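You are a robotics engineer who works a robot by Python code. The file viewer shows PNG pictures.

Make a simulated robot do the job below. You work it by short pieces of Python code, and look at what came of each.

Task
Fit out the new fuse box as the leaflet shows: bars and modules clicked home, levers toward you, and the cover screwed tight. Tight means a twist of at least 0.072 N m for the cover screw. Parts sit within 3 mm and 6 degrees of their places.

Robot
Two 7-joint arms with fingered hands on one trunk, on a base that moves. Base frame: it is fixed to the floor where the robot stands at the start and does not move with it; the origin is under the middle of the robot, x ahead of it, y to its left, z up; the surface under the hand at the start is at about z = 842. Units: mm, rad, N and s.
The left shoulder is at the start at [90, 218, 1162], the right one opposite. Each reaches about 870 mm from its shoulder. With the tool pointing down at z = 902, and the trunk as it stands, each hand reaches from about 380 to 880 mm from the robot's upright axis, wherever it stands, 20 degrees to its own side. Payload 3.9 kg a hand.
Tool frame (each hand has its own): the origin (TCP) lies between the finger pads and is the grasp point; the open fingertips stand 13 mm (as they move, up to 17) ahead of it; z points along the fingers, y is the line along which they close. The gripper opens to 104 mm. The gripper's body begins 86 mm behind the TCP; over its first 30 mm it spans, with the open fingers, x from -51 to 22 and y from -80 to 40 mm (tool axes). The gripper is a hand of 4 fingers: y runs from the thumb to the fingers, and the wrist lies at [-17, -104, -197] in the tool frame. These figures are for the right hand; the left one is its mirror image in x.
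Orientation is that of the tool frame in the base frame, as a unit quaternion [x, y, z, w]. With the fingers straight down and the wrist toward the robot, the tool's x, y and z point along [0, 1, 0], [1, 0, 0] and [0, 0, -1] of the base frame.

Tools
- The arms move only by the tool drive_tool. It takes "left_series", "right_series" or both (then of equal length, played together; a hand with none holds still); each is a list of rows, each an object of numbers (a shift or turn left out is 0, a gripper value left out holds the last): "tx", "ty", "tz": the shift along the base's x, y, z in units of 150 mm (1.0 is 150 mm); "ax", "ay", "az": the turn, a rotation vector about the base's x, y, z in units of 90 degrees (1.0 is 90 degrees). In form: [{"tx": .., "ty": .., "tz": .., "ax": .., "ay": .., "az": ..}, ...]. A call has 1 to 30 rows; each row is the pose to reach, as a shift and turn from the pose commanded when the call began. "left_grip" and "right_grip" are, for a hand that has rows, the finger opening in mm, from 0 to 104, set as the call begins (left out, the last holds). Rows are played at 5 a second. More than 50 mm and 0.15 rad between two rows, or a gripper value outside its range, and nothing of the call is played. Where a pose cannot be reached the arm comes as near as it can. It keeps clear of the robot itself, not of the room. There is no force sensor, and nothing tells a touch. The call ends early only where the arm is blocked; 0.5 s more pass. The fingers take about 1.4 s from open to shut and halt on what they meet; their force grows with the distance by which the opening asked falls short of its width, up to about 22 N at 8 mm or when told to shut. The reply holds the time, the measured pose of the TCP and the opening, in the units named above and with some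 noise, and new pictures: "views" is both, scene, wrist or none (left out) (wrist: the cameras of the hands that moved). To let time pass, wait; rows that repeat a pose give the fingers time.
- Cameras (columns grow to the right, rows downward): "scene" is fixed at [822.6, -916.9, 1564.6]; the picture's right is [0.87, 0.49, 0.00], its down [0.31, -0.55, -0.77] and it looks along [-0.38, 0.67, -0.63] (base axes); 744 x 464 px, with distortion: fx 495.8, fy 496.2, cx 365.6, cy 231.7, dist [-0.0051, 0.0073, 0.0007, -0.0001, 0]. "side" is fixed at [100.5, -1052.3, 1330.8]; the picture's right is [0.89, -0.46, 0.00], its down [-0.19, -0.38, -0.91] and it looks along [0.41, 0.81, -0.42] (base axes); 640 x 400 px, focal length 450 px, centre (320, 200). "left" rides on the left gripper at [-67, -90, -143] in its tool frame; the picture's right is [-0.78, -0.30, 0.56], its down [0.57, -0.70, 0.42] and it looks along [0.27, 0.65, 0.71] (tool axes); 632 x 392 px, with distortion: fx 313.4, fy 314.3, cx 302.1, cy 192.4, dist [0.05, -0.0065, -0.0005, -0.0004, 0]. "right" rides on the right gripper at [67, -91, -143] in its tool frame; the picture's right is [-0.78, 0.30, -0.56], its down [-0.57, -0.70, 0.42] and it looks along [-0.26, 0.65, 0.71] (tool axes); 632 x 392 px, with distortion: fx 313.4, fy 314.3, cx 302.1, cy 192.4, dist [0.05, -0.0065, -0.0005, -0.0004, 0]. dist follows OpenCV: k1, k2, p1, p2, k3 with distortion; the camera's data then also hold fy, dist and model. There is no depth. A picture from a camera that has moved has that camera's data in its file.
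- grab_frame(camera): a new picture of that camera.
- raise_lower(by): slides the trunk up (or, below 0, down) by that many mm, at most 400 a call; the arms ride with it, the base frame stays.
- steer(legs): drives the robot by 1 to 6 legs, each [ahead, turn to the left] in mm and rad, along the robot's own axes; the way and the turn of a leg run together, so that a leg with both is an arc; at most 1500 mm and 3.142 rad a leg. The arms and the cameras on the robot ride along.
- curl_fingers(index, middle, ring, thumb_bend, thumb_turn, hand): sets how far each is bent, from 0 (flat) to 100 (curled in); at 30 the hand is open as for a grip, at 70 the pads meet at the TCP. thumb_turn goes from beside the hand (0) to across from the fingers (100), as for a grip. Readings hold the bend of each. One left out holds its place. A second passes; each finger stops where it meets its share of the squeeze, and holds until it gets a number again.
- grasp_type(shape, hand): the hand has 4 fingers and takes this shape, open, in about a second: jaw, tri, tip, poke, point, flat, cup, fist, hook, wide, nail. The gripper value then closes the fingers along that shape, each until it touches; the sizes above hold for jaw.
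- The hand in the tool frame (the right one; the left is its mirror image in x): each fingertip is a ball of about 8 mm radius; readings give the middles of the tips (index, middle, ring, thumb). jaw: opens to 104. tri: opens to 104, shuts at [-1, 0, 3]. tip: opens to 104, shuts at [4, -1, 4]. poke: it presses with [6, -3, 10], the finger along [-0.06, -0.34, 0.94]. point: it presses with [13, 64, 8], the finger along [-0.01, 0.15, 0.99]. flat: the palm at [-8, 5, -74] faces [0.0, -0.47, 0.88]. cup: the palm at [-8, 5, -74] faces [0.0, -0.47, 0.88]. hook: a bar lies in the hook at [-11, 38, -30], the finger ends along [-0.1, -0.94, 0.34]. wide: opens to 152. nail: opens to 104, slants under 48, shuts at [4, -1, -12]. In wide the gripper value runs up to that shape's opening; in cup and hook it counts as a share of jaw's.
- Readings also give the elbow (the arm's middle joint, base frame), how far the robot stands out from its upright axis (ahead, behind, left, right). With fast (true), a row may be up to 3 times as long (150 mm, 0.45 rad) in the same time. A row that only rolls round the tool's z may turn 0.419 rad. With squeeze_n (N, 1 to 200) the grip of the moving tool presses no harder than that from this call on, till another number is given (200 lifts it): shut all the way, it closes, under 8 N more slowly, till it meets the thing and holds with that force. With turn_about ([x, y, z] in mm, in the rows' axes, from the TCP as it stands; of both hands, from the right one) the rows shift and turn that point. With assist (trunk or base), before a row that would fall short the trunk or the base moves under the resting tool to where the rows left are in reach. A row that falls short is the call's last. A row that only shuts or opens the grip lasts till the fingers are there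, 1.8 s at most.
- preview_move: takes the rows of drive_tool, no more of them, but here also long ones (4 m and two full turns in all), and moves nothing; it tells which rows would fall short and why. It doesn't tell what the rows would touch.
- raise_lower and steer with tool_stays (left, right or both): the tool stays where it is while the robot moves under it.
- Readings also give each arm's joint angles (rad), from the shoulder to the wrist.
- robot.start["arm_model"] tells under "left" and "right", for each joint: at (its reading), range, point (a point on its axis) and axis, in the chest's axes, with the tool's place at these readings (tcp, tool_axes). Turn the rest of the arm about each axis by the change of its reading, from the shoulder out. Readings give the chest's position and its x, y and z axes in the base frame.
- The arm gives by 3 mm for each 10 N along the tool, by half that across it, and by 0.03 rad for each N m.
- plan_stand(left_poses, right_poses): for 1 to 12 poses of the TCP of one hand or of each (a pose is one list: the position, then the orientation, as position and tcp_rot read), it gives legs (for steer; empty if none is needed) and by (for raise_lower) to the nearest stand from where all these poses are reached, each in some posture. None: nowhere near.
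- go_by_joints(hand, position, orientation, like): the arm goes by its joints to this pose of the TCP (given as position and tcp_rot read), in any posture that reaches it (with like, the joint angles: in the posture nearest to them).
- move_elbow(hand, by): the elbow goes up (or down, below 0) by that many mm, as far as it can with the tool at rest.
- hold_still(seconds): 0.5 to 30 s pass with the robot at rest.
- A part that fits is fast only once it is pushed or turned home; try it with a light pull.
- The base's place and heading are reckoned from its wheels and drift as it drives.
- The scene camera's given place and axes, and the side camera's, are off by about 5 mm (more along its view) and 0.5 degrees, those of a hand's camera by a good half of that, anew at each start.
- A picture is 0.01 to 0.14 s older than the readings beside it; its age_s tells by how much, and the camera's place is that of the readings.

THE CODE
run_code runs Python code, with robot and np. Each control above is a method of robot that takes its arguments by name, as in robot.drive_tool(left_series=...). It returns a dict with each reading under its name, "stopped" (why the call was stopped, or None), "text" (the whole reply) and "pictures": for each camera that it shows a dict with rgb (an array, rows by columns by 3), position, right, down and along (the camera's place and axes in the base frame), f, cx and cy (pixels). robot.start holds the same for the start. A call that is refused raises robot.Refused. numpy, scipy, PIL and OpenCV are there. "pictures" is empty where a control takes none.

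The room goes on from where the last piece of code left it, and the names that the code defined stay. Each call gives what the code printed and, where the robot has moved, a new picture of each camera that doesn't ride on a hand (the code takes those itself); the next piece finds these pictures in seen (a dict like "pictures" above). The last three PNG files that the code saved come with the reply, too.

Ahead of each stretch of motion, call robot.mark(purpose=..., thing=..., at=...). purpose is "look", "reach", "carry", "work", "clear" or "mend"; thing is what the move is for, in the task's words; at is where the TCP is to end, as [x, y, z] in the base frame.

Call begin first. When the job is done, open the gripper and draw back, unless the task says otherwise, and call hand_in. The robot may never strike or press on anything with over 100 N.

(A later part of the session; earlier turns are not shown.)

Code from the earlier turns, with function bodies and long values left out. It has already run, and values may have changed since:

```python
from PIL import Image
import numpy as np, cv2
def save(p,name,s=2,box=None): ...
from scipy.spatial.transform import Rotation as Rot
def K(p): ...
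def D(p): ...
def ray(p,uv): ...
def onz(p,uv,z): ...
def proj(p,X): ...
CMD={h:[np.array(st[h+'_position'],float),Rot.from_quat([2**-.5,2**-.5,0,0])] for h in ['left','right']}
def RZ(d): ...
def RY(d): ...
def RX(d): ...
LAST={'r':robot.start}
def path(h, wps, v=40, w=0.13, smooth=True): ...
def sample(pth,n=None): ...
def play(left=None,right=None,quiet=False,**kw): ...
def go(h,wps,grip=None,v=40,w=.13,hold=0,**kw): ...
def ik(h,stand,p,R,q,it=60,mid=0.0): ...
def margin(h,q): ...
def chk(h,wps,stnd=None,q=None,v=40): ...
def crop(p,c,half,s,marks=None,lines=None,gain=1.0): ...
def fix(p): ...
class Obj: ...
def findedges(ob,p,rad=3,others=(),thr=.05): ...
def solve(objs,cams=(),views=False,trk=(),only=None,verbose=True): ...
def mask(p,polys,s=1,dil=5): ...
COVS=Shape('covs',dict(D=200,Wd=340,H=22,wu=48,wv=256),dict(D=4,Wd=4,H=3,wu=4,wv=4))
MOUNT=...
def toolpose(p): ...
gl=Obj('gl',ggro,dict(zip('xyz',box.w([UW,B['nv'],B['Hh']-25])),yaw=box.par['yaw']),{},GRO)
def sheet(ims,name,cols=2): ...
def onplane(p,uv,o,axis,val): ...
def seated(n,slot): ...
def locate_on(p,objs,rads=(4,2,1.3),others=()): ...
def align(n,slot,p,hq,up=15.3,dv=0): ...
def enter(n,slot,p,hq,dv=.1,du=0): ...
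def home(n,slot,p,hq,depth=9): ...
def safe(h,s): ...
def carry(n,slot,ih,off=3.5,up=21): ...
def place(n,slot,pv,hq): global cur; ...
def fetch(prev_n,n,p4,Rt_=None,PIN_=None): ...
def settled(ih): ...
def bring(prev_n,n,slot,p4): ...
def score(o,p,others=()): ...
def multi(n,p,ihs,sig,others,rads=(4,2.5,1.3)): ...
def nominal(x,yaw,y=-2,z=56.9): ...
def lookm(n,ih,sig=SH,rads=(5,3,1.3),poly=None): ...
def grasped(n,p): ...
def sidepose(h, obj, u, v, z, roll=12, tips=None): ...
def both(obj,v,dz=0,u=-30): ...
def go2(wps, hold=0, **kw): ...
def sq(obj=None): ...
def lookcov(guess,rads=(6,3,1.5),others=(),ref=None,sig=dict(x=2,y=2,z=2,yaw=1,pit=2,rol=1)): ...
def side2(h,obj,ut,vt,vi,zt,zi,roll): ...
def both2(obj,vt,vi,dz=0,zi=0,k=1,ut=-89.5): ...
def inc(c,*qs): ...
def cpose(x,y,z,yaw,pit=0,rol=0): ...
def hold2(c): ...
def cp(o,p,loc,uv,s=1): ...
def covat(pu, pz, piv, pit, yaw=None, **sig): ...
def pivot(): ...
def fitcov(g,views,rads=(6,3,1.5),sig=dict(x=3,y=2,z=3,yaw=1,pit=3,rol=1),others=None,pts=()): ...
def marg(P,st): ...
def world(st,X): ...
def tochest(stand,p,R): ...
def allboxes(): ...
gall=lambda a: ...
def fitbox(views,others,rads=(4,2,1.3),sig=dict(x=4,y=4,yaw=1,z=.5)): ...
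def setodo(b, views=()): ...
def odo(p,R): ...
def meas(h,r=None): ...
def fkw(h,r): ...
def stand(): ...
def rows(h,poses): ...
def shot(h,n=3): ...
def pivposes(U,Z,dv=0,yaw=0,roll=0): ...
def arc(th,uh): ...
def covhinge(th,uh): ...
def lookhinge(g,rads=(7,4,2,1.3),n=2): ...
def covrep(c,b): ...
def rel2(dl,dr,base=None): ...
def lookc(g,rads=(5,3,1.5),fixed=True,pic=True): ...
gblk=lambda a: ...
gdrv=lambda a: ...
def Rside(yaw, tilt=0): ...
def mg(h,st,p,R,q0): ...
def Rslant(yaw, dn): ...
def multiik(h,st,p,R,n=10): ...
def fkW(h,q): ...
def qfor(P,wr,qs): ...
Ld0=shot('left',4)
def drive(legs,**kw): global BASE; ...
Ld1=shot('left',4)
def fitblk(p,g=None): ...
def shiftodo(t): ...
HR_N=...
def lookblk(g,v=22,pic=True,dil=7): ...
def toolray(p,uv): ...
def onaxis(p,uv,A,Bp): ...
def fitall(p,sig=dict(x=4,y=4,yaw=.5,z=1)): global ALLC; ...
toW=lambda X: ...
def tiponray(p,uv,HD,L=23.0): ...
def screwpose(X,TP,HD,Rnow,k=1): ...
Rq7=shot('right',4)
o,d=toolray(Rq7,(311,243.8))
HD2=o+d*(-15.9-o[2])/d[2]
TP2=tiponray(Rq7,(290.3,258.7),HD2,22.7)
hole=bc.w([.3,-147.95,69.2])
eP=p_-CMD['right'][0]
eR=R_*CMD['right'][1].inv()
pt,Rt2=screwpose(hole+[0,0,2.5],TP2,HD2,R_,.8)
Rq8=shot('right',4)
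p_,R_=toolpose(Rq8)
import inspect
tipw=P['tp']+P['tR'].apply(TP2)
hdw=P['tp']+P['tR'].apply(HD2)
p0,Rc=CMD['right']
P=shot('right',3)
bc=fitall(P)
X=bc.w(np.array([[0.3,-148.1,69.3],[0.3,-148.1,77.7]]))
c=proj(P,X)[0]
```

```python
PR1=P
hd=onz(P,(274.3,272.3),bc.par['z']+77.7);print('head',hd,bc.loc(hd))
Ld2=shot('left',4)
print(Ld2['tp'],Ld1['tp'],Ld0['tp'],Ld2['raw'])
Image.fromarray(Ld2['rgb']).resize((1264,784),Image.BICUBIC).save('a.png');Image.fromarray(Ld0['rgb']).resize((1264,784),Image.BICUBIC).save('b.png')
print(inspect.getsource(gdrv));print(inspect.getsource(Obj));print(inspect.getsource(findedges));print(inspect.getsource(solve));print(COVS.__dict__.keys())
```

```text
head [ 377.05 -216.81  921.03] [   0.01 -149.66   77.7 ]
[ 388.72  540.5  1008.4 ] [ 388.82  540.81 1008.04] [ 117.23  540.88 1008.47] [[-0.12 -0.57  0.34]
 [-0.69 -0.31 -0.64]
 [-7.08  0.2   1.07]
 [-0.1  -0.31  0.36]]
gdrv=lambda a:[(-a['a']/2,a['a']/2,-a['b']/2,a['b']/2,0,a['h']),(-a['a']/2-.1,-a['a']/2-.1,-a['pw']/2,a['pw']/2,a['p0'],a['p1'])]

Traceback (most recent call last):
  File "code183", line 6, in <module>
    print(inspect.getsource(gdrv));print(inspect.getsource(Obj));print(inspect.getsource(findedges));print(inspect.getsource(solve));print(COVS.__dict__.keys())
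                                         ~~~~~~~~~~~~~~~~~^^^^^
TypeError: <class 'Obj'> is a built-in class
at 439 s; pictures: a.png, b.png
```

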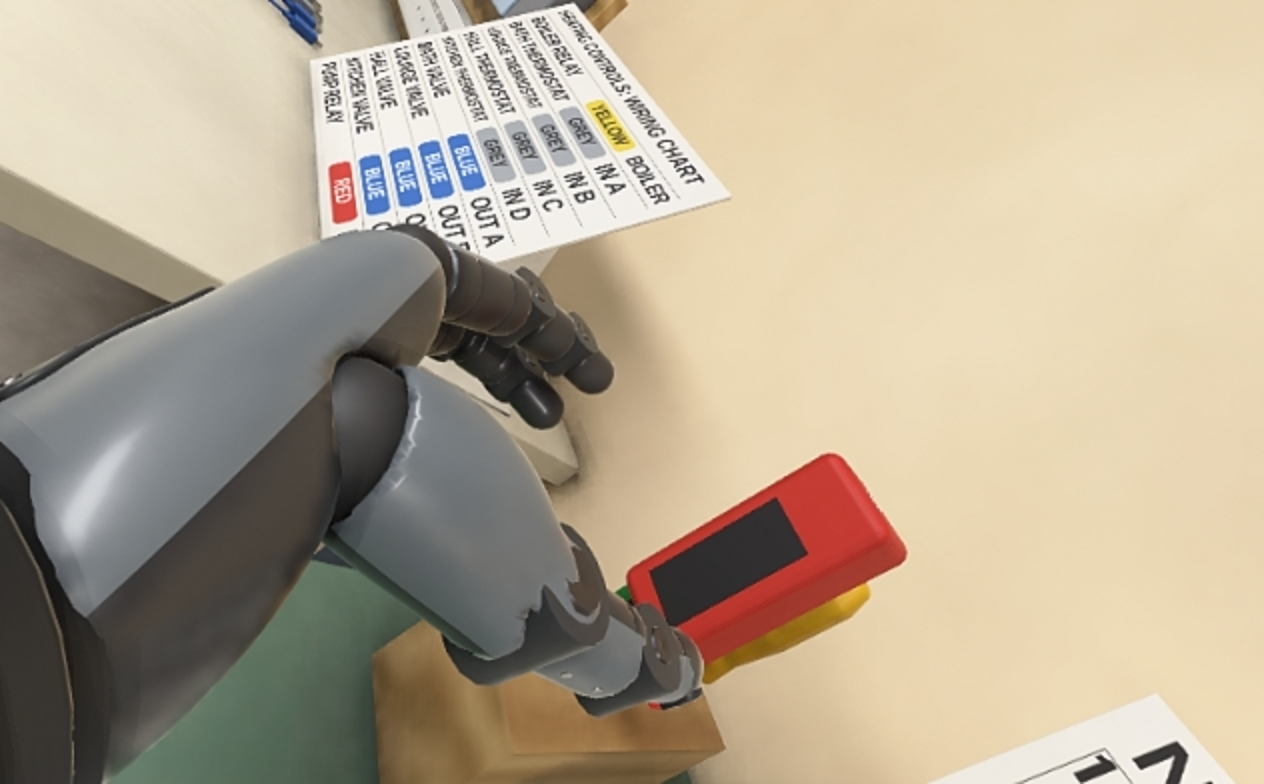

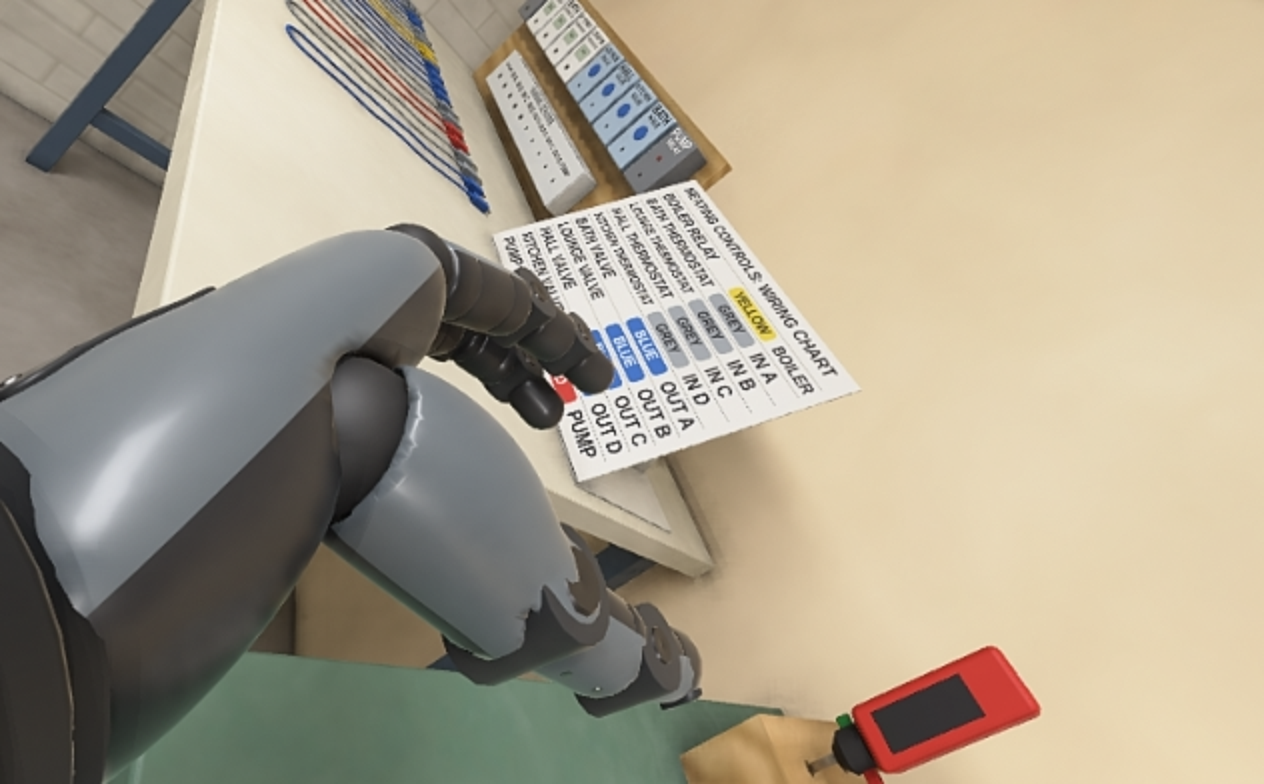

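```python
print([k for k in dir(Obj) if not k.startswith('__')]);print(COVS.__dict__)
a=crop(Ld2,(380,290),(85,75),5,gain=1.3);b=crop(Ld0,(460,352),(70,45),6,gain=1.3)
a.save('a.png');b.save('b.png')
```

```text
['T', 'boxes', 'full', 'loc', 'pts', 'w']
{'name': 'covs', 'par': {'D': 200.34145247070288, 'Wd': 340.0600860272644, 'H': 24.917831908001315, 'wu': 47.00825217707336, 'wv': 255.57884699656933}, 'sig': {'D': 4, 'Wd': 4, 'H': 3, 'wu': 4, 'wv': 4}, 'prior': {'D': 200, 'Wd': 340, 'H': 22, 'wu': 48, 'wv': 256}, 'obs': [], 'shape': None, 'sd': {'D': 0.15, 'Wd': 0.19, 'H': 0.14, 'wu': 0.13, 'wv': 0.23, 'a': 0.19, 'b': 0.26, 'h': 0.19}}
at 439 s; pictures: a.png, b.png
```

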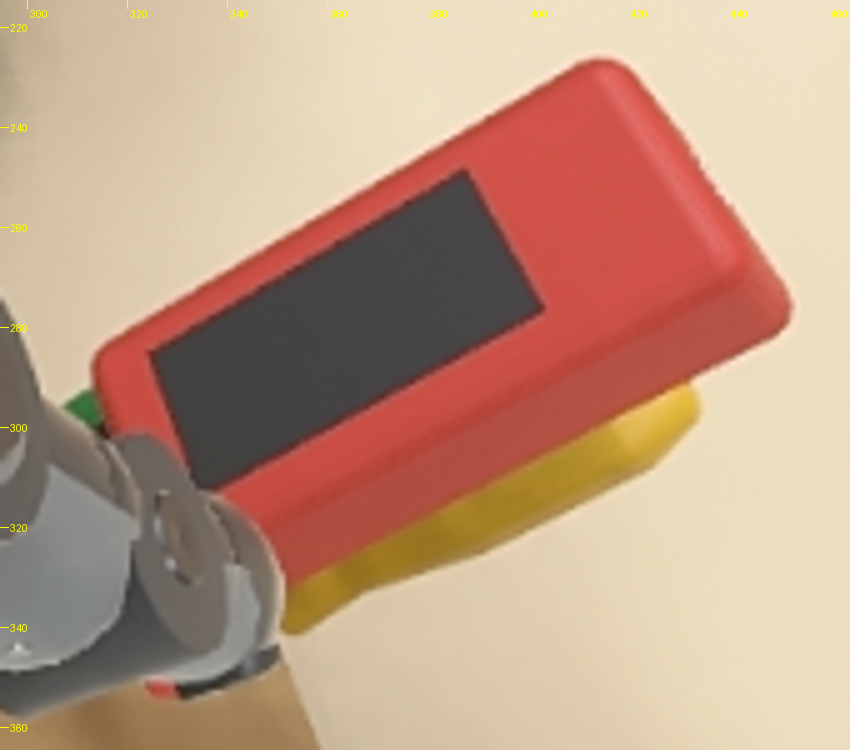

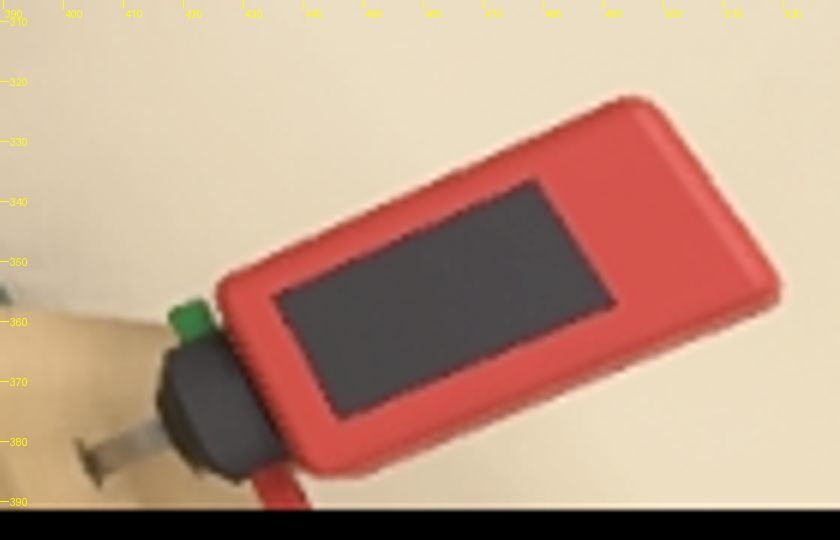

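```python
from scipy.optimize import least_squares
from scipy.ndimage import map_coordinates,gaussian_filter
def redpts(p,roi=None):
    a=p['rgb'].astype(float);r,g,b=a[...,0],a[...,1],a[...,2]
    red=(r>1.7*g)&(r>1.7*b)&(r>50)
    if roi is not None:
        m=np.zeros_like(red);m[roi[1]:roi[3],roi[0]:roi[2]]=1;red&=m
    n,lab,st,_=cv2.connectedComponentsWithStats(red.astype(np.uint8));k=1+st[1:,4].argmax();m=(lab==k).astype(np.uint8)
    cs,hi=cv2.findContours(m,cv2.RETR_LIST,cv2.CHAIN_APPROX_NONE);sm=gaussian_filter(m.astype(float),1.5);gy,gx=np.gradient(sm);out=[]
    for c in cs:
        if len(c)<20: continue
        for x,y in c[::2,0]:
            if x<4 or y<4 or x>a.shape[1]-5 or y>a.shape[0]-5: continue
            nn=-np.array([gx[y,x],gy[y,x]]);nn/=np.linalg.norm(nn)+1e-9;ss=np.arange(-2,3.6,.25);Q=np.array([x,y])+ss[:,None]*nn
            pr=np.stack([map_coordinates(a[...,i],[Q[:,1],Q[:,0]],order=1) for i in range(3)],1);ci,co=pr[1],pr[-1]
            lum=pr@[.3,.59,.11] if abs((co-ci)@[.3,.59,.11])>25 else pr[:,0]-pr[:,1]
            t=(lum-lum[1])/(lum[-1]-lum[1]+1e-9);j=np.argmax(t>.5)
            if j<1: continue
            s=ss[j-1]+.25*(.5-t[j-1])/(t[j]-t[j-1]+1e-9);out.append([*(np.array([x,y])+s*nn),*co])
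    return np.array(out)
def rays(p,uv):
    n=cv2.undistortPoints(np.array(uv,float).reshape(-1,1,2),K(p),D(p))[:,0];d=n[:,:1]*p['right']+n[:,1:]*p['down']+p['along'];return d/np.linalg.norm(d,axis=1,keepdims=True)
def sdfbox(X,hf,r):
    q=np.abs(X)-(hf-r);return np.linalg.norm(np.maximum(q,0),axis=-1)+np.minimum(q.max(-1),0)-r
def raydist(o,d,hf,r):
    t0=-(d@o);lo=t0-80;hi=t0+80
    for _ in range(40):
        a=lo+(hi-lo)*.382;b=lo+(hi-lo)*.618;fa=sdfbox(o+a[:,None]*d,hf,r);fb=sdfbox(o+b[:,None]*d,hf,r);k=fa<fb;hi=np.where(k,b,hi);lo=np.where(k,lo,a)
    return sdfbox(o+lo[:,None]*d,hf,r)
DV=[]
for p,roi in((Ld2,(300,210,470,345)),(Ld0,(420,310,530,386))):
    e=redpts(p,roi);lum=e[:,2:].mean(1);sil=e[(lum>130)];dec=e[(lum<75)&(np.ptp(e[:,2:],axis=1)<25)]
    if p is Ld2: dec=dec[(dec[:,0]>323)&~((dec[:,1]>298)&(dec[:,0]<333))&~((dec[:,1]>311))];sil=sil[sil[:,1]<296]
    else: dec=dec[(dec[:,0]>434)&(dec[:,1]<377)]
    DV.append((p,sil[:,:2],dec[:,:2]));print(len(sil),len(dec))
DP=dict(x=504,y=562,z=1015,yaw=9,rx=0,ry=0,a=40,b=40,h=104,r=5,pw=24,p0=-40,p1=22)
def dres(P,p,sil,dec):
    R=RZ(P['yaw'])*RX(P['rx'])*RY(P['ry']);o=R.inv().apply(p['position']-[P['x'],P['y'],P['z']]);k=p['f']/np.linalg.norm(o);out=[]
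    if len(sil): out.append(raydist(o,R.inv().apply(rays(p,sil)),np.array([P['a'],P['b'],P['h']])/2,P['r'])*k)
    if len(dec):
        d=R.inv().apply(rays(p,dec));t=(-P['a']/2-.1-o[0])/d[:,0];X=o+t[:,None]*d
        out.append(np.maximum(np.abs(X[:,1])-P['pw']/2,np.abs(X[:,2]-(P['p0']+P['p1'])/2)-(P['p1']-P['p0'])/2)*k)
    return np.concatenate(out)
def dfit(P,sig,views,extra=None):
    ks=list(sig);x0=np.array([P[k] for k in ks],float);sg=np.array([sig[k] for k in ks])
    def f(x):
        Q=dict(P,**dict(zip(ks,x)));e=np.concatenate([dres(Q,*v) for v in views]);e=np.sign(e)*np.sqrt(np.log1p((e/.6)**2))
        return np.r_[e,(x-x0)/sg,extra(Q) if extra else []]
    r=least_squares(f,x0,diff_step=None,x_scale=1.,jac='3-point',max_nfev=40);sd=np.sqrt(np.diag(np.linalg.inv(r.jac.T@r.jac)))
    print({k:(round(v,2),round(s,2)) for k,v,s in zip(ks,r.x.tolist(),sd.tolist())},'rms',np.sqrt(np.mean(r.fun**2)).round(2));return dict(P,**dict(zip(ks,r.x)))
DP1=dfit(DP,dict(x=20,y=20,z=20,yaw=5,rx=1,ry=1,a=8,b=8,h=10,r=2,pw=8,p0=10,p1=10),DV)
```

```text
97 81
92 65
{'x': (503.48, 0.56), 'y': (569.97, 0.23), 'z': (1011.48, 0.25), 'yaw': (9.89, 0.41), 'rx': (1.36, 0.18), 'ry': (1.08, 0.42), 'a': (42.4, 1.19), 'b': (41.6, 0.3), 'h': (107.65, 0.51), 'r': (5.96, 0.51), 'pw': (25.99, 0.16), 'p0': (-39.87, 0.33), 'p1': (23.92, 0.36)} rms 0.25
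at 439 s; pictures: none, as the robot has not moved
```

```python
DP0=dict(DP1,a=42,b=42,h=108,r=6,pw=26,p0=-40,p1=24,rx=0,ry=0)
DP2=dfit(DP0,dict(x=20,y=20,z=20,yaw=5,rx=2,ry=2),DV[:1])
DP3=dfit(DP0,dict(x=20,y=20,z=20,yaw=5,rx=2,ry=2),DV[1:])
def dR(P): return RZ(P['yaw'])*RX(P['rx'])*RY(P['ry'])
def dw(P,X): return dR(P).apply(np.array(X,float))+[P['x'],P['y'],P['z']]
def dlines(P):
    L=[];h=np.array([21,21,54])
    for i in range(3):
        for s in(-1,1):
            for t in(-1,1):
                a=np.zeros(3);a[i]=-1;a[(i+1)%3]=s;a[(i+2)%3]=t;b=a.copy();b[i]=1;L.append((dw(P,a*h),dw(P,b*h)))
    L.append((dw(P,[0,0,-54]),dw(P,[0,0,-140])));return L
for nm in('L22','L23'):
    p=globals()[nm];print(nm,p['position'],proj(p,dw(DP2,[0,0,0])))
ims=[]
for nm in('L22','L23'):
    p=globals()[nm];c=proj(p,dw(DP2,[0,0,-30]))[0];ims.append(crop(p,c,(45,50),7,lines=dlines(DP2),gain=1.3))
W=Image.new('RGB',(1260,700));[W.paste(im,(630*i,0)) for i,im in enumerate(ims)];W.save('a.png')
# bit line in Ld0
for uv in[(404.5,383.7),(416.5,378.5),(419,374)]:
    o,d=ray(Ld0,uv);o=dR(DP3).inv().apply(o-dw(DP3,[0,0,0]));d=dR(DP3).inv().apply(d);t=-(o[:2]@d[:2])/(d[:2]@d[:2]);print(o+t*d)
```

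```text
{'x': (503.9, 0.41), 'y': (570.26, 0.28), 'z': (1011.3, 0.1), 'yaw': (9.9, 0.3), 'rx': (1.35, 0.18), 'ry': (1.1, 0.29)} rms 0.19
{'x': (508.08, 1.92), 'y': (571.23, 0.51), 'z': (1010.95, 0.24), 'yaw': (9.65, 0.42), 'rx': (1.41, 0.22), 'ry': (0.78, 0.65)} rms 0.27
L22 [ 273.75  474.54 1048.22] [[ 64.06 105.03]]
L23 [ 275.09  471.64 1006.1 ] [[-28.95  49.57]]
[  -0.03    0.35 -102.35]
[ -0.02   0.2  -82.77]
[ -0.38   3.74 -76.46]
at 439 s; pictures: a.png
```

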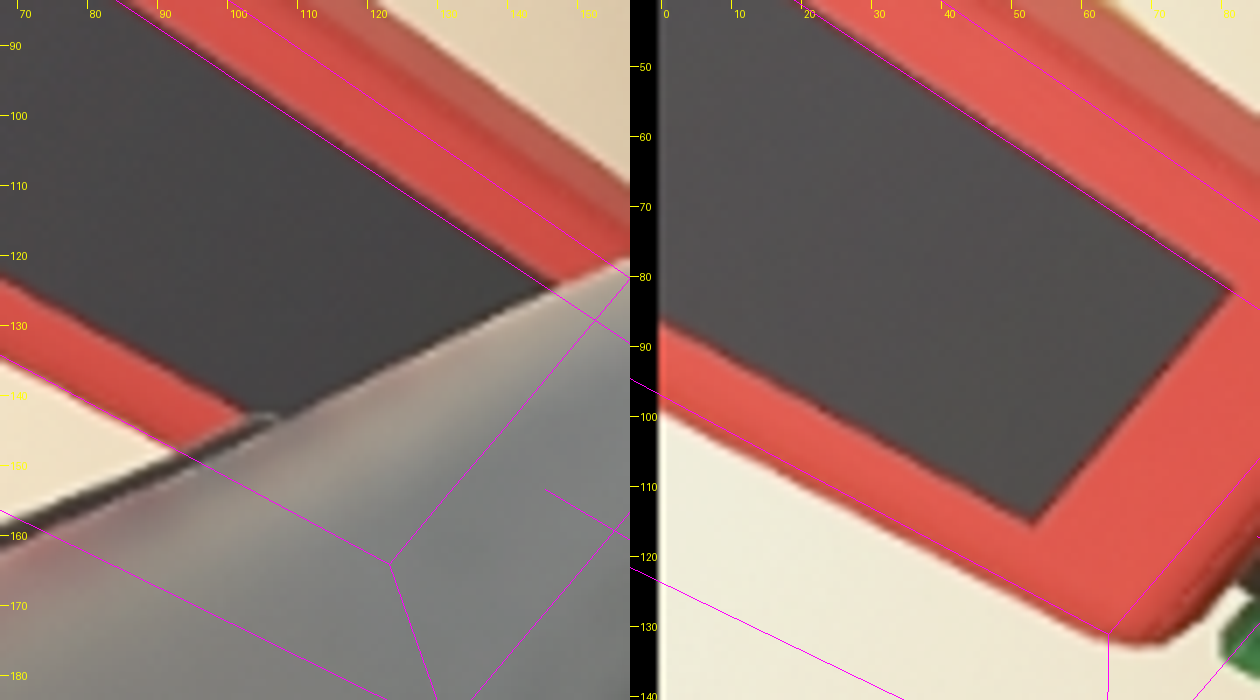

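```python
t_,M_=MOUNT['left']
pp=dict(Ld2);pp['position']=t_;pp['right'],pp['down'],pp['along']=M_
X=np.array([[x,0,4] for x in(80,100,110,120,130,140,150,160)],float)
print(proj(pp,X).round())
crop(pp,(316,196),(316,196),2,marks=X).save('a.png')
def campic(h,p,R,base):
    t,M=MOUNT[h];q=dict(base);q['position']=np.array(p)+R.apply(t);q['right'],q['down'],q['along']=M@R.as_matrix().T;return q
SR=bc.w(np.array([0.3,-148.1,77.7]));SL=bc.w(np.array([0.3,148.1,77.7]));print(SR,SL)
R0=CMD['right'][1];q0=np.array(LAST['r']['right_joint angles']);st=stand()
for yaw in(20,35,50,65):
  for pit in(0,-15,-30):
    R=RZ(yaw)*RY(pit)*R0
    for cam in([250,-370,1080],[290,-380,1080]):
        p=np.array(cam)-R.apply(MOUNT['right'][0]);q=campic('right',p,R,PR1)
        qq,e=ik('right',st,p,R,q0,60,.1)
        print(yaw,pit,cam,p.round(),proj(q,[SR,SR+[0,0,80],SL,SL+[0,0,60]]).round().tolist(),round(e,3),round(margin('right',qq),2),np.linalg.norm((p-SR)[:2]).round())
```

```text
[[210. 324.]
 [188. 338.]
 [178. 345.]
 [167. 353.]
 [157. 359.]
 [147. 366.]
 [138. 373.]
 [128. 379.]]
[ 377.07 -215.23  921.03] [325.75  76.49 921.03]
20 0 [250, -370, 1080] [ 361. -384.  936.] [[137.0, 56.0], [158.0, -80.0], [-269.0, -312.0], [-296.0, -450.0]] 0.0 0.84 169.0
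20 0 [290, -380, 1080] [ 401. -394.  936.] [[59.0, 50.0], [49.0, -122.0], [-379.0, -342.0], [-189.0, -274.0]] 0.0 0.92 180.0
20 -15 [250, -370, 1080] [ 393. -372.  967.] [[79.0, 130.0], [112.0, 14.0], [-333.0, -205.0], [-353.0, -336.0]] 0.0 0.72 158.0
20 -15 [290, -380, 1080] [ 433. -382.  967.] [[-13.0, 125.0], [1.0, -25.0], [-451.0, -243.0], [-355.0, -295.0]] 0.0 0.89 176.0
20 -30 [250, -370, 1080] [ 416. -364. 1005.] [[-1.0, 208.0], [56.0, 91.0], [-444.0, -123.0], [-426.0, -235.0]] 0.0 0.67 154.0
20 -30 [290, -380, 1080] [ 456. -374. 1005.] [[-127.0, 208.0], [-71.0, 53.0], [-491.0, -133.0], [-366.0, -185.0]] 0.0 0.8 177.0
35 0 [250, -370, 1080] [ 361. -355.  936.] [[215.0, 89.0], [259.0, -17.0], [4.0, -190.0], [-10.0, -311.0]] 0.0 0.85 140.0
35 0 [290, -380, 1080] [ 401. -365.  936.] [[154.0, 76.0], [182.0, -52.0], [-74.0, -232.0], [-103.0, -372.0]] 0.0 0.94 151.0
35 -15 [250, -370, 1080] [ 389. -335.  967.] [[164.0, 161.0], [210.0, 69.0], [-38.0, -80.0], [-36.0, -165.0]] 0.0 0.89 120.0
35 -15 [290, -380, 1080] [ 429. -345.  967.] [[97.0, 150.0], [135.0, 37.0], [-118.0, -120.0], [-126.0, -220.0]] 0.0 1.03 140.0
35 -30 [250, -370, 1080] [ 409. -321. 1005.] [[101.0, 237.0], [159.0, 142.0], [-107.0, 3.0], [-88.0, -66.0]] 0.0 0.77 110.0
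35 -30 [290, -380, 1080] [ 449. -331. 1005.] [[19.0, 229.0], [79.0, 113.0], [-199.0, -36.0], [-182.0, -117.0]] 0.0 0.92 136.0
50 0 [250, -370, 1080] [ 353. -326.  936.] [[276.0, 127.0], [335.0, 41.0], [163.0, -101.0], [175.0, -180.0]] 0.0 0.87 114.0
50 0 [290, -380, 1080] [ 393. -336.  936.] [[225.0, 108.0], [274.0, 6.0], [117.0, -131.0], [123.0, -221.0]] 0.0 0.98 122.0
50 -15 [250, -370, 1080] [ 375. -300.  967.] [[228.0, 196.0], [282.0, 117.0], [119.0, -1.0], [134.0, -57.0]] 0.0 0.94 85.0
50 -15 [290, -380, 1080] [ 415. -310.  967.] [[174.0, 179.0], [224.0, 88.0], [75.0, -27.0], [87.0, -90.0]] 0.0 1.05 102.0
50 -30 [250, -370, 1080] [ 391. -282. 1005.] [[174.0, 271.0], [234.0, 187.0], [64.0, 78.0], [86.0, 31.0]] 0.0 0.92 68.0
50 -30 [290, -380, 1080] [ 431. -292. 1005.] [[112.0, 257.0], [173.0, 160.0], [17.0, 54.0], [38.0, 3.0]] 0.0 1.08 93.0
65 0 [250, -370, 1080] [ 338. -301.  936.] [[326.0, 169.0], [397.0, 98.0], [267.0, -32.0], [291.0, -89.0]] 0.0 0.91 94.0
65 0 [290, -380, 1080] [ 378. -311.  936.] [[282.0, 145.0], [344.0, 62.0], [236.0, -56.0], [256.0, -119.0]] 0.0 0.85 96.0
65 -15 [250, -370, 1080] [ 353. -271.  967.] [[280.0, 236.0], [342.0, 167.0], [217.0, 57.0], [238.0, 15.0]] 0.0 0.96 60.0
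65 -15 [290, -380, 1080] [ 393. -281.  967.] [[234.0, 214.0], [292.0, 135.0], [188.0, 37.0], [207.0, -9.0]] 0.0 1.08 67.0
65 -30 [250, -370, 1080] [ 363. -248. 1005.] [[232.0, 312.0], [296.0, 233.0], [167.0, 131.0], [189.0, 94.0]] 0.0 1.02 36.0
65 -30 [290, -380, 1080] [ 403. -258. 1005.] [[180.0, 291.0], [244.0, 203.0], [137.0, 113.0], [158.0, 74.0]] 0.0 1.1 50.0
at 439 s; pictures: a.png
```

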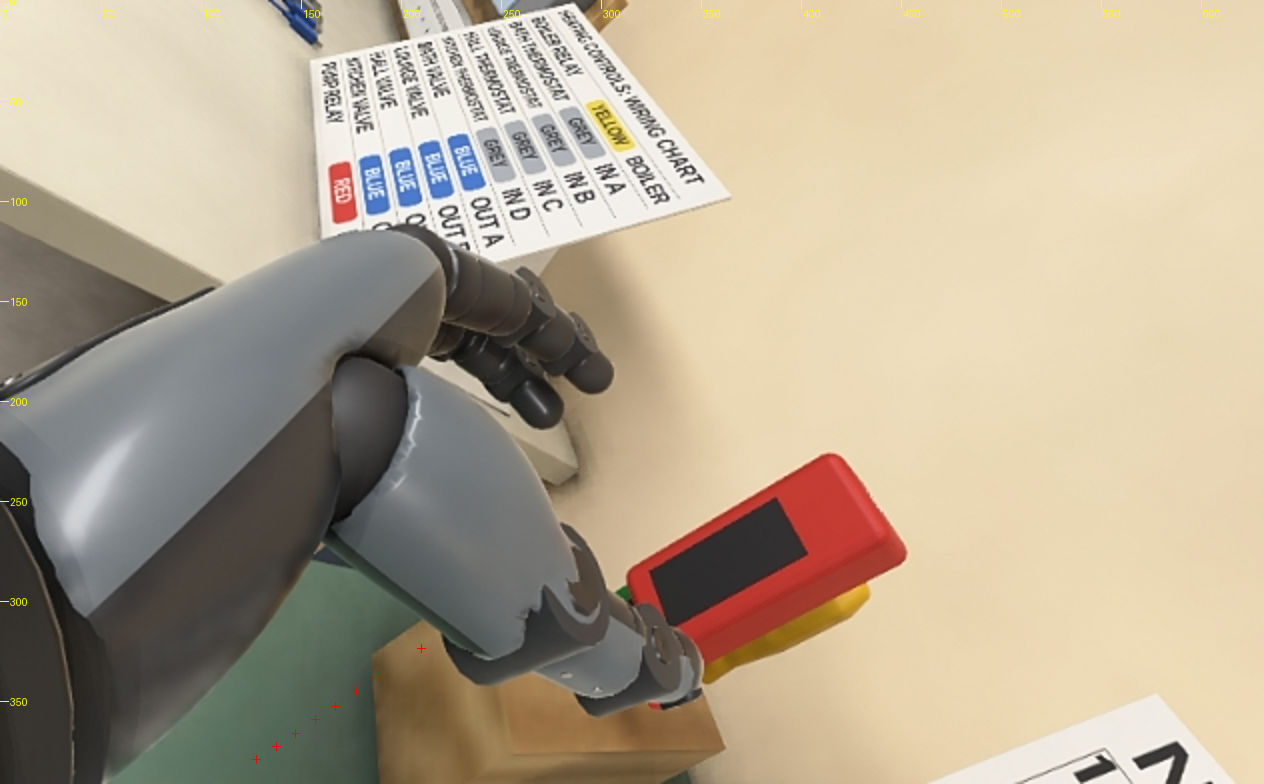

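```python
RG=dR(DP2)*Rside(0);PG=dw(DP2,[-1,0,-19]);print(PG)
Lw=[(PG-RG.apply([0,0,58]),RG,30),(PG-RG.apply([0,0,12]),RG,20),(PG,RG,12)]
RW=RZ(50)*RY(-30)*R0;PW=np.array([270,-430,1075])-RW.apply(MOUNT['right'][0]);print(PW)
Rw=[(CMD['right'][0]+[8,-35,25],RZ(12)*RY(-8)*R0,30),(PW,RW,30)]
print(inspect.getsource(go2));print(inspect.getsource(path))
print(proj(campic('right',PW,RW,PR1),[SR,SR+[0,0,80],SR+[0,0,180],SL,SL+[0,0,60]]).round())
ql=chk('left',Lw);qr=chk('right',Rw)
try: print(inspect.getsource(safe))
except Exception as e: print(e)
```

```text
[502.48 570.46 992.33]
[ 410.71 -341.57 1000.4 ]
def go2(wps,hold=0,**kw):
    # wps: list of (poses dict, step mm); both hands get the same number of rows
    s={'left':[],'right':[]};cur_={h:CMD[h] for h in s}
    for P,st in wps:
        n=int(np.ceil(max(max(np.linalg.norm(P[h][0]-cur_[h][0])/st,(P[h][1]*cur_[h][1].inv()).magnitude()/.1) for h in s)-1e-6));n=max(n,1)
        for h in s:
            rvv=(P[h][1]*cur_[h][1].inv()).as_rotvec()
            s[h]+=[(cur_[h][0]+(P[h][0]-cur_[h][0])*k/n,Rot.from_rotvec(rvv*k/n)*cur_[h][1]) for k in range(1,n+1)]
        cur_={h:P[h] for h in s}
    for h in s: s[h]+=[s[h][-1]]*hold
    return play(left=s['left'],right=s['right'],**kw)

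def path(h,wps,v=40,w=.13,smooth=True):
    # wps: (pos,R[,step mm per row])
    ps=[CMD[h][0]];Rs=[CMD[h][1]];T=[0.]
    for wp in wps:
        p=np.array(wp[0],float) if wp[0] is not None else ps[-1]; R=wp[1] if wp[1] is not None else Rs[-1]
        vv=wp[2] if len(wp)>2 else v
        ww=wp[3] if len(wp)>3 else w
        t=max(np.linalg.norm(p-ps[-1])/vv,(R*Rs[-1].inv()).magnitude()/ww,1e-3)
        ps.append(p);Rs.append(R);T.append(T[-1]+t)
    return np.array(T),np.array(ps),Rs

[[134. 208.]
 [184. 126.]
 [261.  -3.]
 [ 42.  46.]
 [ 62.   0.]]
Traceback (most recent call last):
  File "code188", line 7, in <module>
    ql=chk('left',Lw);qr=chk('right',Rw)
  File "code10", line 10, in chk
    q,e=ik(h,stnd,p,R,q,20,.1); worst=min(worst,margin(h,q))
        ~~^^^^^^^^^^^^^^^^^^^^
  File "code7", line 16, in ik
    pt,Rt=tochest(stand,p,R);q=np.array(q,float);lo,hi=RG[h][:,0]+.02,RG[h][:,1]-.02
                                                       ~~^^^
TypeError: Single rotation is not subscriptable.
at 439 s; pictures: none, as the robot has not moved
```

```python
RGrip=RG
am=robot.start['arm_model'];print(type(am['left']),list(am['left'].keys()) if isinstance(am['left'],dict) else am['left'][0])
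import types
mine={'DP','DV','P','SR','SL','RW','PW','PG','Lw','Rw','R0','st','q0','X','dw','dR','rays','t_','M_','RG','pp','W','a','b','c','e','p','q','o','d','t','R','hd','ims','lum','sil','dec','qq','cam','yaw','pit'}
import dis
for k,f in list(globals().items()):
    if isinstance(f,types.FunctionType) and f.__globals__ is globals():
        def gl(c):
            s={i.argval for i in dis.get_instructions(c) if i.opname=='LOAD_GLOBAL'}
            for x in c.co_consts:
                if isinstance(x,types.CodeType): s|=gl(x)
            return s
        u=gl(f.__code__)&mine
        if u: print(k,u)
```

```text
<class 'dict'> ['at', 'range', 'point', 'axis', 'slides', 'tcp', 'tool_axes']
ik {'RG'}
margin {'RG'}
sols {'RG'}
best {'R0'}
Rtool {'R0'}
grasped {'R0'}
nominal {'R0'}
fkW {'st'}
dres {'rays'}
dw {'dR'}
dlines {'dw'}
at 439 s; pictures: none, as the robot has not moved
```

```python
RG={h:np.array(am[h]['range'],float) for h in('left','right')}
Rr0=R0;R0=Rot.from_matrix(np.c_[[0,1,0],[1,0,0],[0,0,-1]])
print(RG['left'])
ql=chk('left',Lw);qr=chk('right',Rw)
```

```text
[[-1.15  2.97]
 [-0.4   2.57]
 [-2.57  2.57]
 [ 0.03  2.51]
 [-2.86  2.86]
 [-2.01  2.01]
 [-3.    3.  ]]
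left min margin 0.3 q [0.16 0.1  0.53 0.86 0.57 0.61 1.07] elbow [ 125.  260. 1205.]
right min margin 0.6 q [-0.13  1.08 -0.66  1.28 -0.19  0.91  0.82] elbow [  53. -473. 1330.]
at 439 s; pictures: none, as the robot has not moved
```

```python
HT=112
seq=[(PG,RGrip),(PG+[0,0,60],Rside(9)),(np.array([400,400,1075]),Rside(-15)),(np.array([345,150,1075]),Rside(-45)),(SR+[0,0,HT+30],Rside(-75)),(SR+[0,0,HT-10],Rside(-75)),(SR+[0,0,HT+35],Rside(-75)),(SL+[0,0,HT+35],Rside(-50)),(SL+[0,0,HT-10],Rside(-50))]
print(robot.preview_move(left_series=rows('left',seq))['text'])
for k in range(1,len(seq)+1): chk('left',[(p_,R_) for p_,R_ in seq[:k]])
```

```text
every row is in reach
left fingertips at the last pose, as now bent (base frame): [[364.0, 108.0, 1034.0], [364.0, 108.0, 1012.0], [286.0, 118.0, 993.0], [290.0, 48.0, 1023.0]]
left min margin 0.31 q [0.18 0.08 0.59 0.84 0.48 0.61 1.11] elbow [ 130.  256. 1205.]
left min margin 0.31 q [ 0.08 -0.05  0.65  1.24  0.5   0.35  1.01] elbow [ 100.  222. 1197.]
left min margin 0.31 q [-0.61  0.05  0.04  1.78  0.54  0.39  1.19] elbow [ -95.  223. 1230.]
left min margin 0.31 q [-0.75  0.34 -0.53  1.91  0.5   0.54  1.08] elbow [-140.  279. 1268.]
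left min margin 0.31 q [-0.18 -0.02 -1.    1.44  0.81  0.36  0.64] elbow [  18.  188. 1197.]
left min margin 0.31 q [-0.04 -0.01 -1.09  1.24  0.88  0.53  0.72] elbow [  54.  190. 1195.]
left min margin 0.31 q [-0.16  0.01 -1.01  1.47  0.91  0.36  0.56] elbow [  21.  195. 1196.]
left min margin 0.31 q [-0.52  0.61 -0.88  1.96  1.07  0.75  0.62] elbow [ -82.  356. 1263.]
left min margin 0.31 q [-0.41  0.58 -0.96  1.76  1.05  0.85  0.71] elbow [ -55.  350. 1246.]
at 439 s; pictures: scene, side
```

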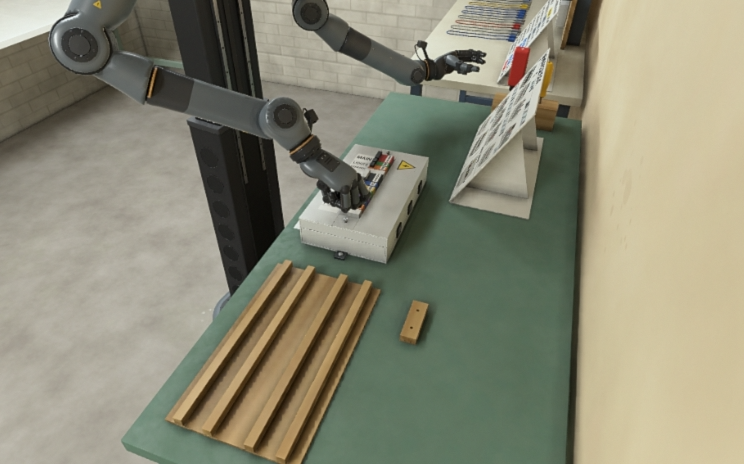

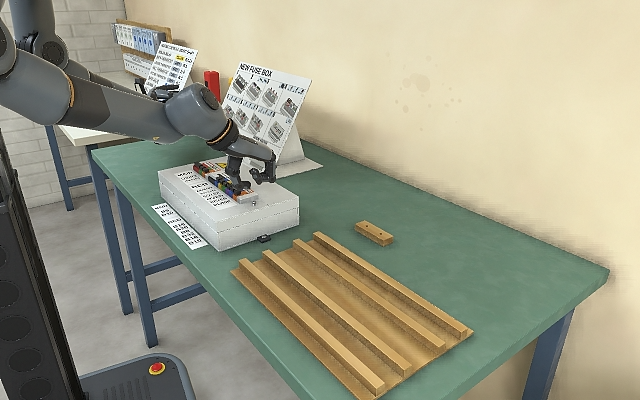

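```python
robot.mark(purpose='reach',thing='power driver',at=[float(x) for x in PG])
sl=sample(path('left',Lw));sr=sample(path('right',Rw));print(len(sl),len(sr))
play(left=sl,right=sr,right_grip=40,squeeze_n=200)
Ld3=shot('left',3);print(Ld3['raw'])
PR2=shot('right',3)
crop(Ld3,(316,196),(316,196),2,lines=dlines(DP2),gain=1.2).save('a.png');crop(PR2,(316,196),(316,196),2,marks=np.array([SR,SL]),gain=1.1).save('b.png')
```

```text
6 8
left pos [501.39 571.75 991.7 ] err [-1.1   1.28 -0.63] roterr deg [ 0.2   0.18 -0.46] grip 78.6 q [0.12 0.1  0.51 0.89 0.58 0.6  1.07] elbow [ 120.6  267.1 1202.7]
right pos [ 410.47 -340.53 1002.3 ] err [-0.24  1.05  1.9 ] roterr deg [0.1 0.3 0.1] grip 39.8 q [-0.13  1.09 -0.67  1.28 -0.19  0.92  0.82] elbow [  55.3 -471.3 1331.6]
t 441.5 stopped None
[[-0.51 -0.41 -1.09]
 [-1.1   1.28 -0.63]
 [-8.28  1.63 -0.65]
 [-0.99  0.76 -1.02]]
at 441 s; pictures: scene, side, a.png, b.png
```

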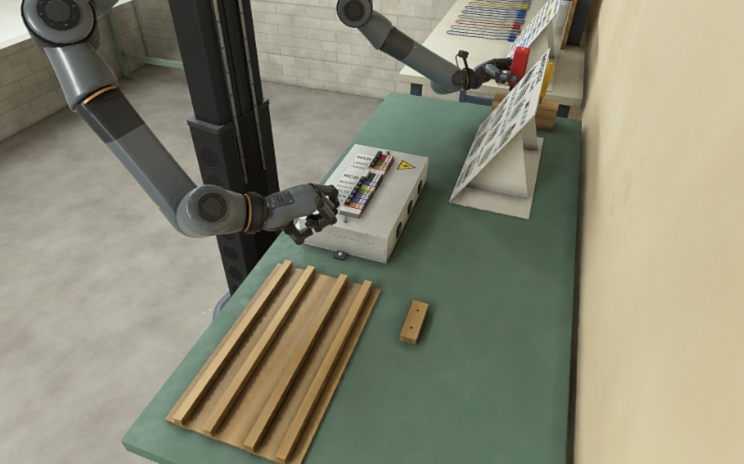

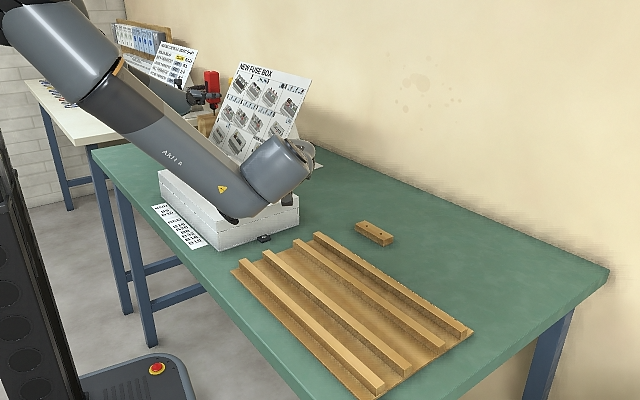

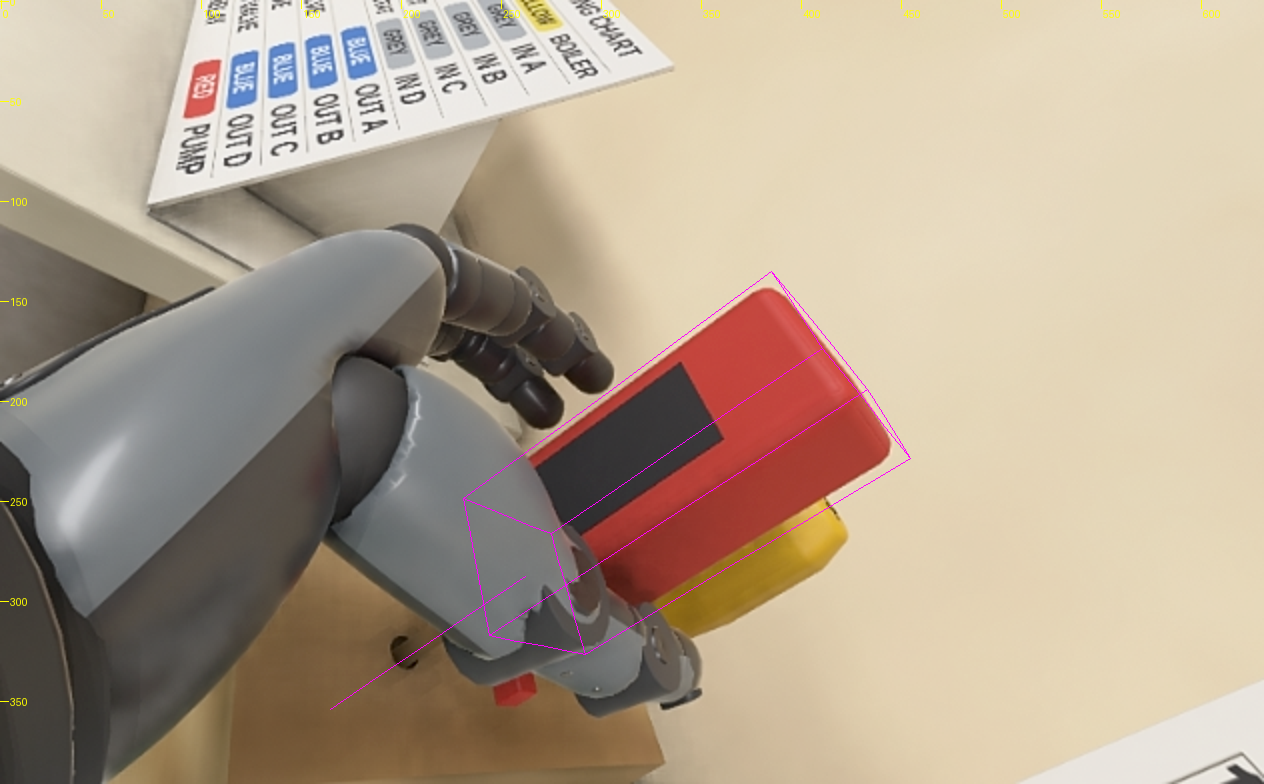

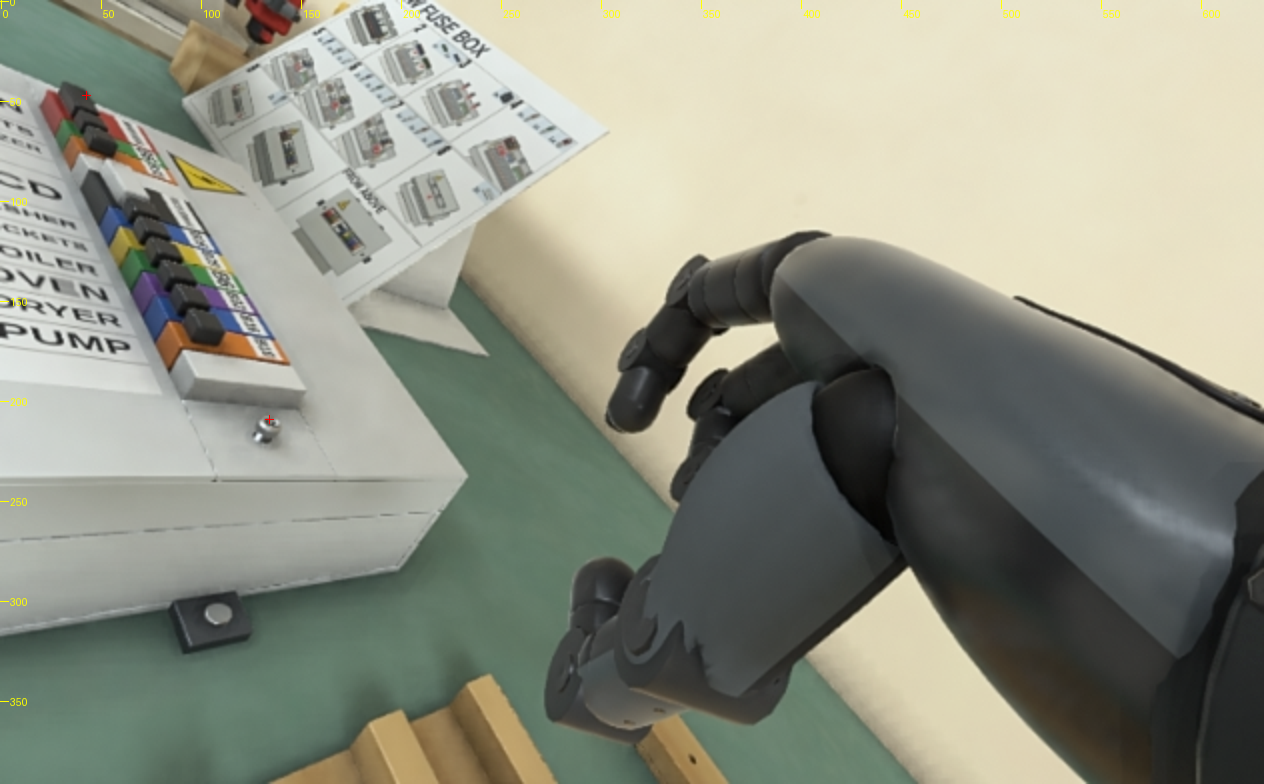

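```python
def dview(p,ymax=None,xmin=0):
    e=redpts(p,(200,100,500,335));lum=e[:,2:].mean(1);sil=e[(lum>140)&(e[:,4]>120)];dec=e[(lum<75)&(np.ptp(e[:,2:],axis=1)<25)]
    return p,sil[:,:2],dec[:,:2]
def intool(P,p):
    Ri=p['tR'].inv();print('centre in tool',Ri.apply(dw(P,[0,0,0])-p['tp']),'rel rot',np.degrees((Rside(0).inv()*dR(P).inv()*p['tR']).as_rotvec()).round(2))
v=dview(Ld3);v=(v[0],v[1],v[2][(v[2][:,0]>295)&(v[2][:,1]<258)&(v[2][:,1]>181+ (340-v[2][:,0])*.68-2)]);print(len(v[1]),len(v[2]))
DP4=dfit(DP2,dict(x=20,y=20,z=20,yaw=5,rx=2,ry=2),[v]);intool(DP4,Ld3)
DP5=dfit(DP4,dict(x=20,y=20,z=20,yaw=5,rx=2,ry=2,a=2,b=2,h=4,r=1,pw=2,p1=3,p0=3),[v,DV[0]])
HOLE=onz(Ld3,(202,326),909);print('hole',HOLE,dw(DP4,[0,0,-102.3]))
robot.mark(purpose='reach',thing='power driver',at=[float(x) for x in PG])
r=play(left=[tuple(CMD['left'])],left_grip=0,squeeze_n=200)
print(r['left_fingertips'],r['left_bend'],r['left_grip_width'])
Ld4=shot('left',3);print(Ld4['tips'],LAST['r']['left_grip_width'])
crop(Ld4,(316,250),(200,140),3,lines=dlines(DP4),gain=1.2).save('a.png')
```

```text
114 69
{'x': (502.42, 0.25), 'y': (570.14, 0.29), 'z': (1010.37, 0.08), 'yaw': (9.72, 0.18), 'rx': (1.22, 0.26), 'ry': (1.29, 0.28)} rms 0.28
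centre in tool [-19.1   -0.71   0.39] rel rot [ 0.45 -0.24  0.29]
{'x': (500.49, 0.45), 'y': (568.37, 0.28), 'z': (1011.52, 0.22), 'yaw': (10.14, 0.45), 'rx': (1.76, 0.19), 'ry': (0.39, 0.29), 'a': (41.96, 0.85), 'b': (41.39, 0.3), 'h': (106.14, 0.48), 'r': (6.6, 0.3), 'pw': (25.61, 0.15), 'p1': (23.7, 0.28), 'p0': (-38.71, 0.32)} rms 0.44
hole [499.2  572.05 909.  ] [499.78 571.91 908.12]
left pos [501.28 571.25 992.  ] err [-1.2   0.78 -0.33] roterr deg [ 0.21  0.02 -0.46] grip 33.5 q [0.12 0.1  0.51 0.89 0.58 0.6  1.07] elbow [ 120.6  267.1 1202.7]
t 444.0 stopped None
[[-8.7, 22.8, 4.4], [11.3, 22.0, 4.7], [30.1, -7.0, -59.3], [-0.3, -29.8, 2.1]] [59.0, 59.0, 98.0, 59.0, 100.0] 33.5
[[ -8.7  22.8   4.4]
 [ 11.3  22.    4.7]
 [ 30.1  -7.  -59.3]
 [ -0.3 -29.8   2.1]] 33.5
at 444 s; pictures: scene, side, a.png
```

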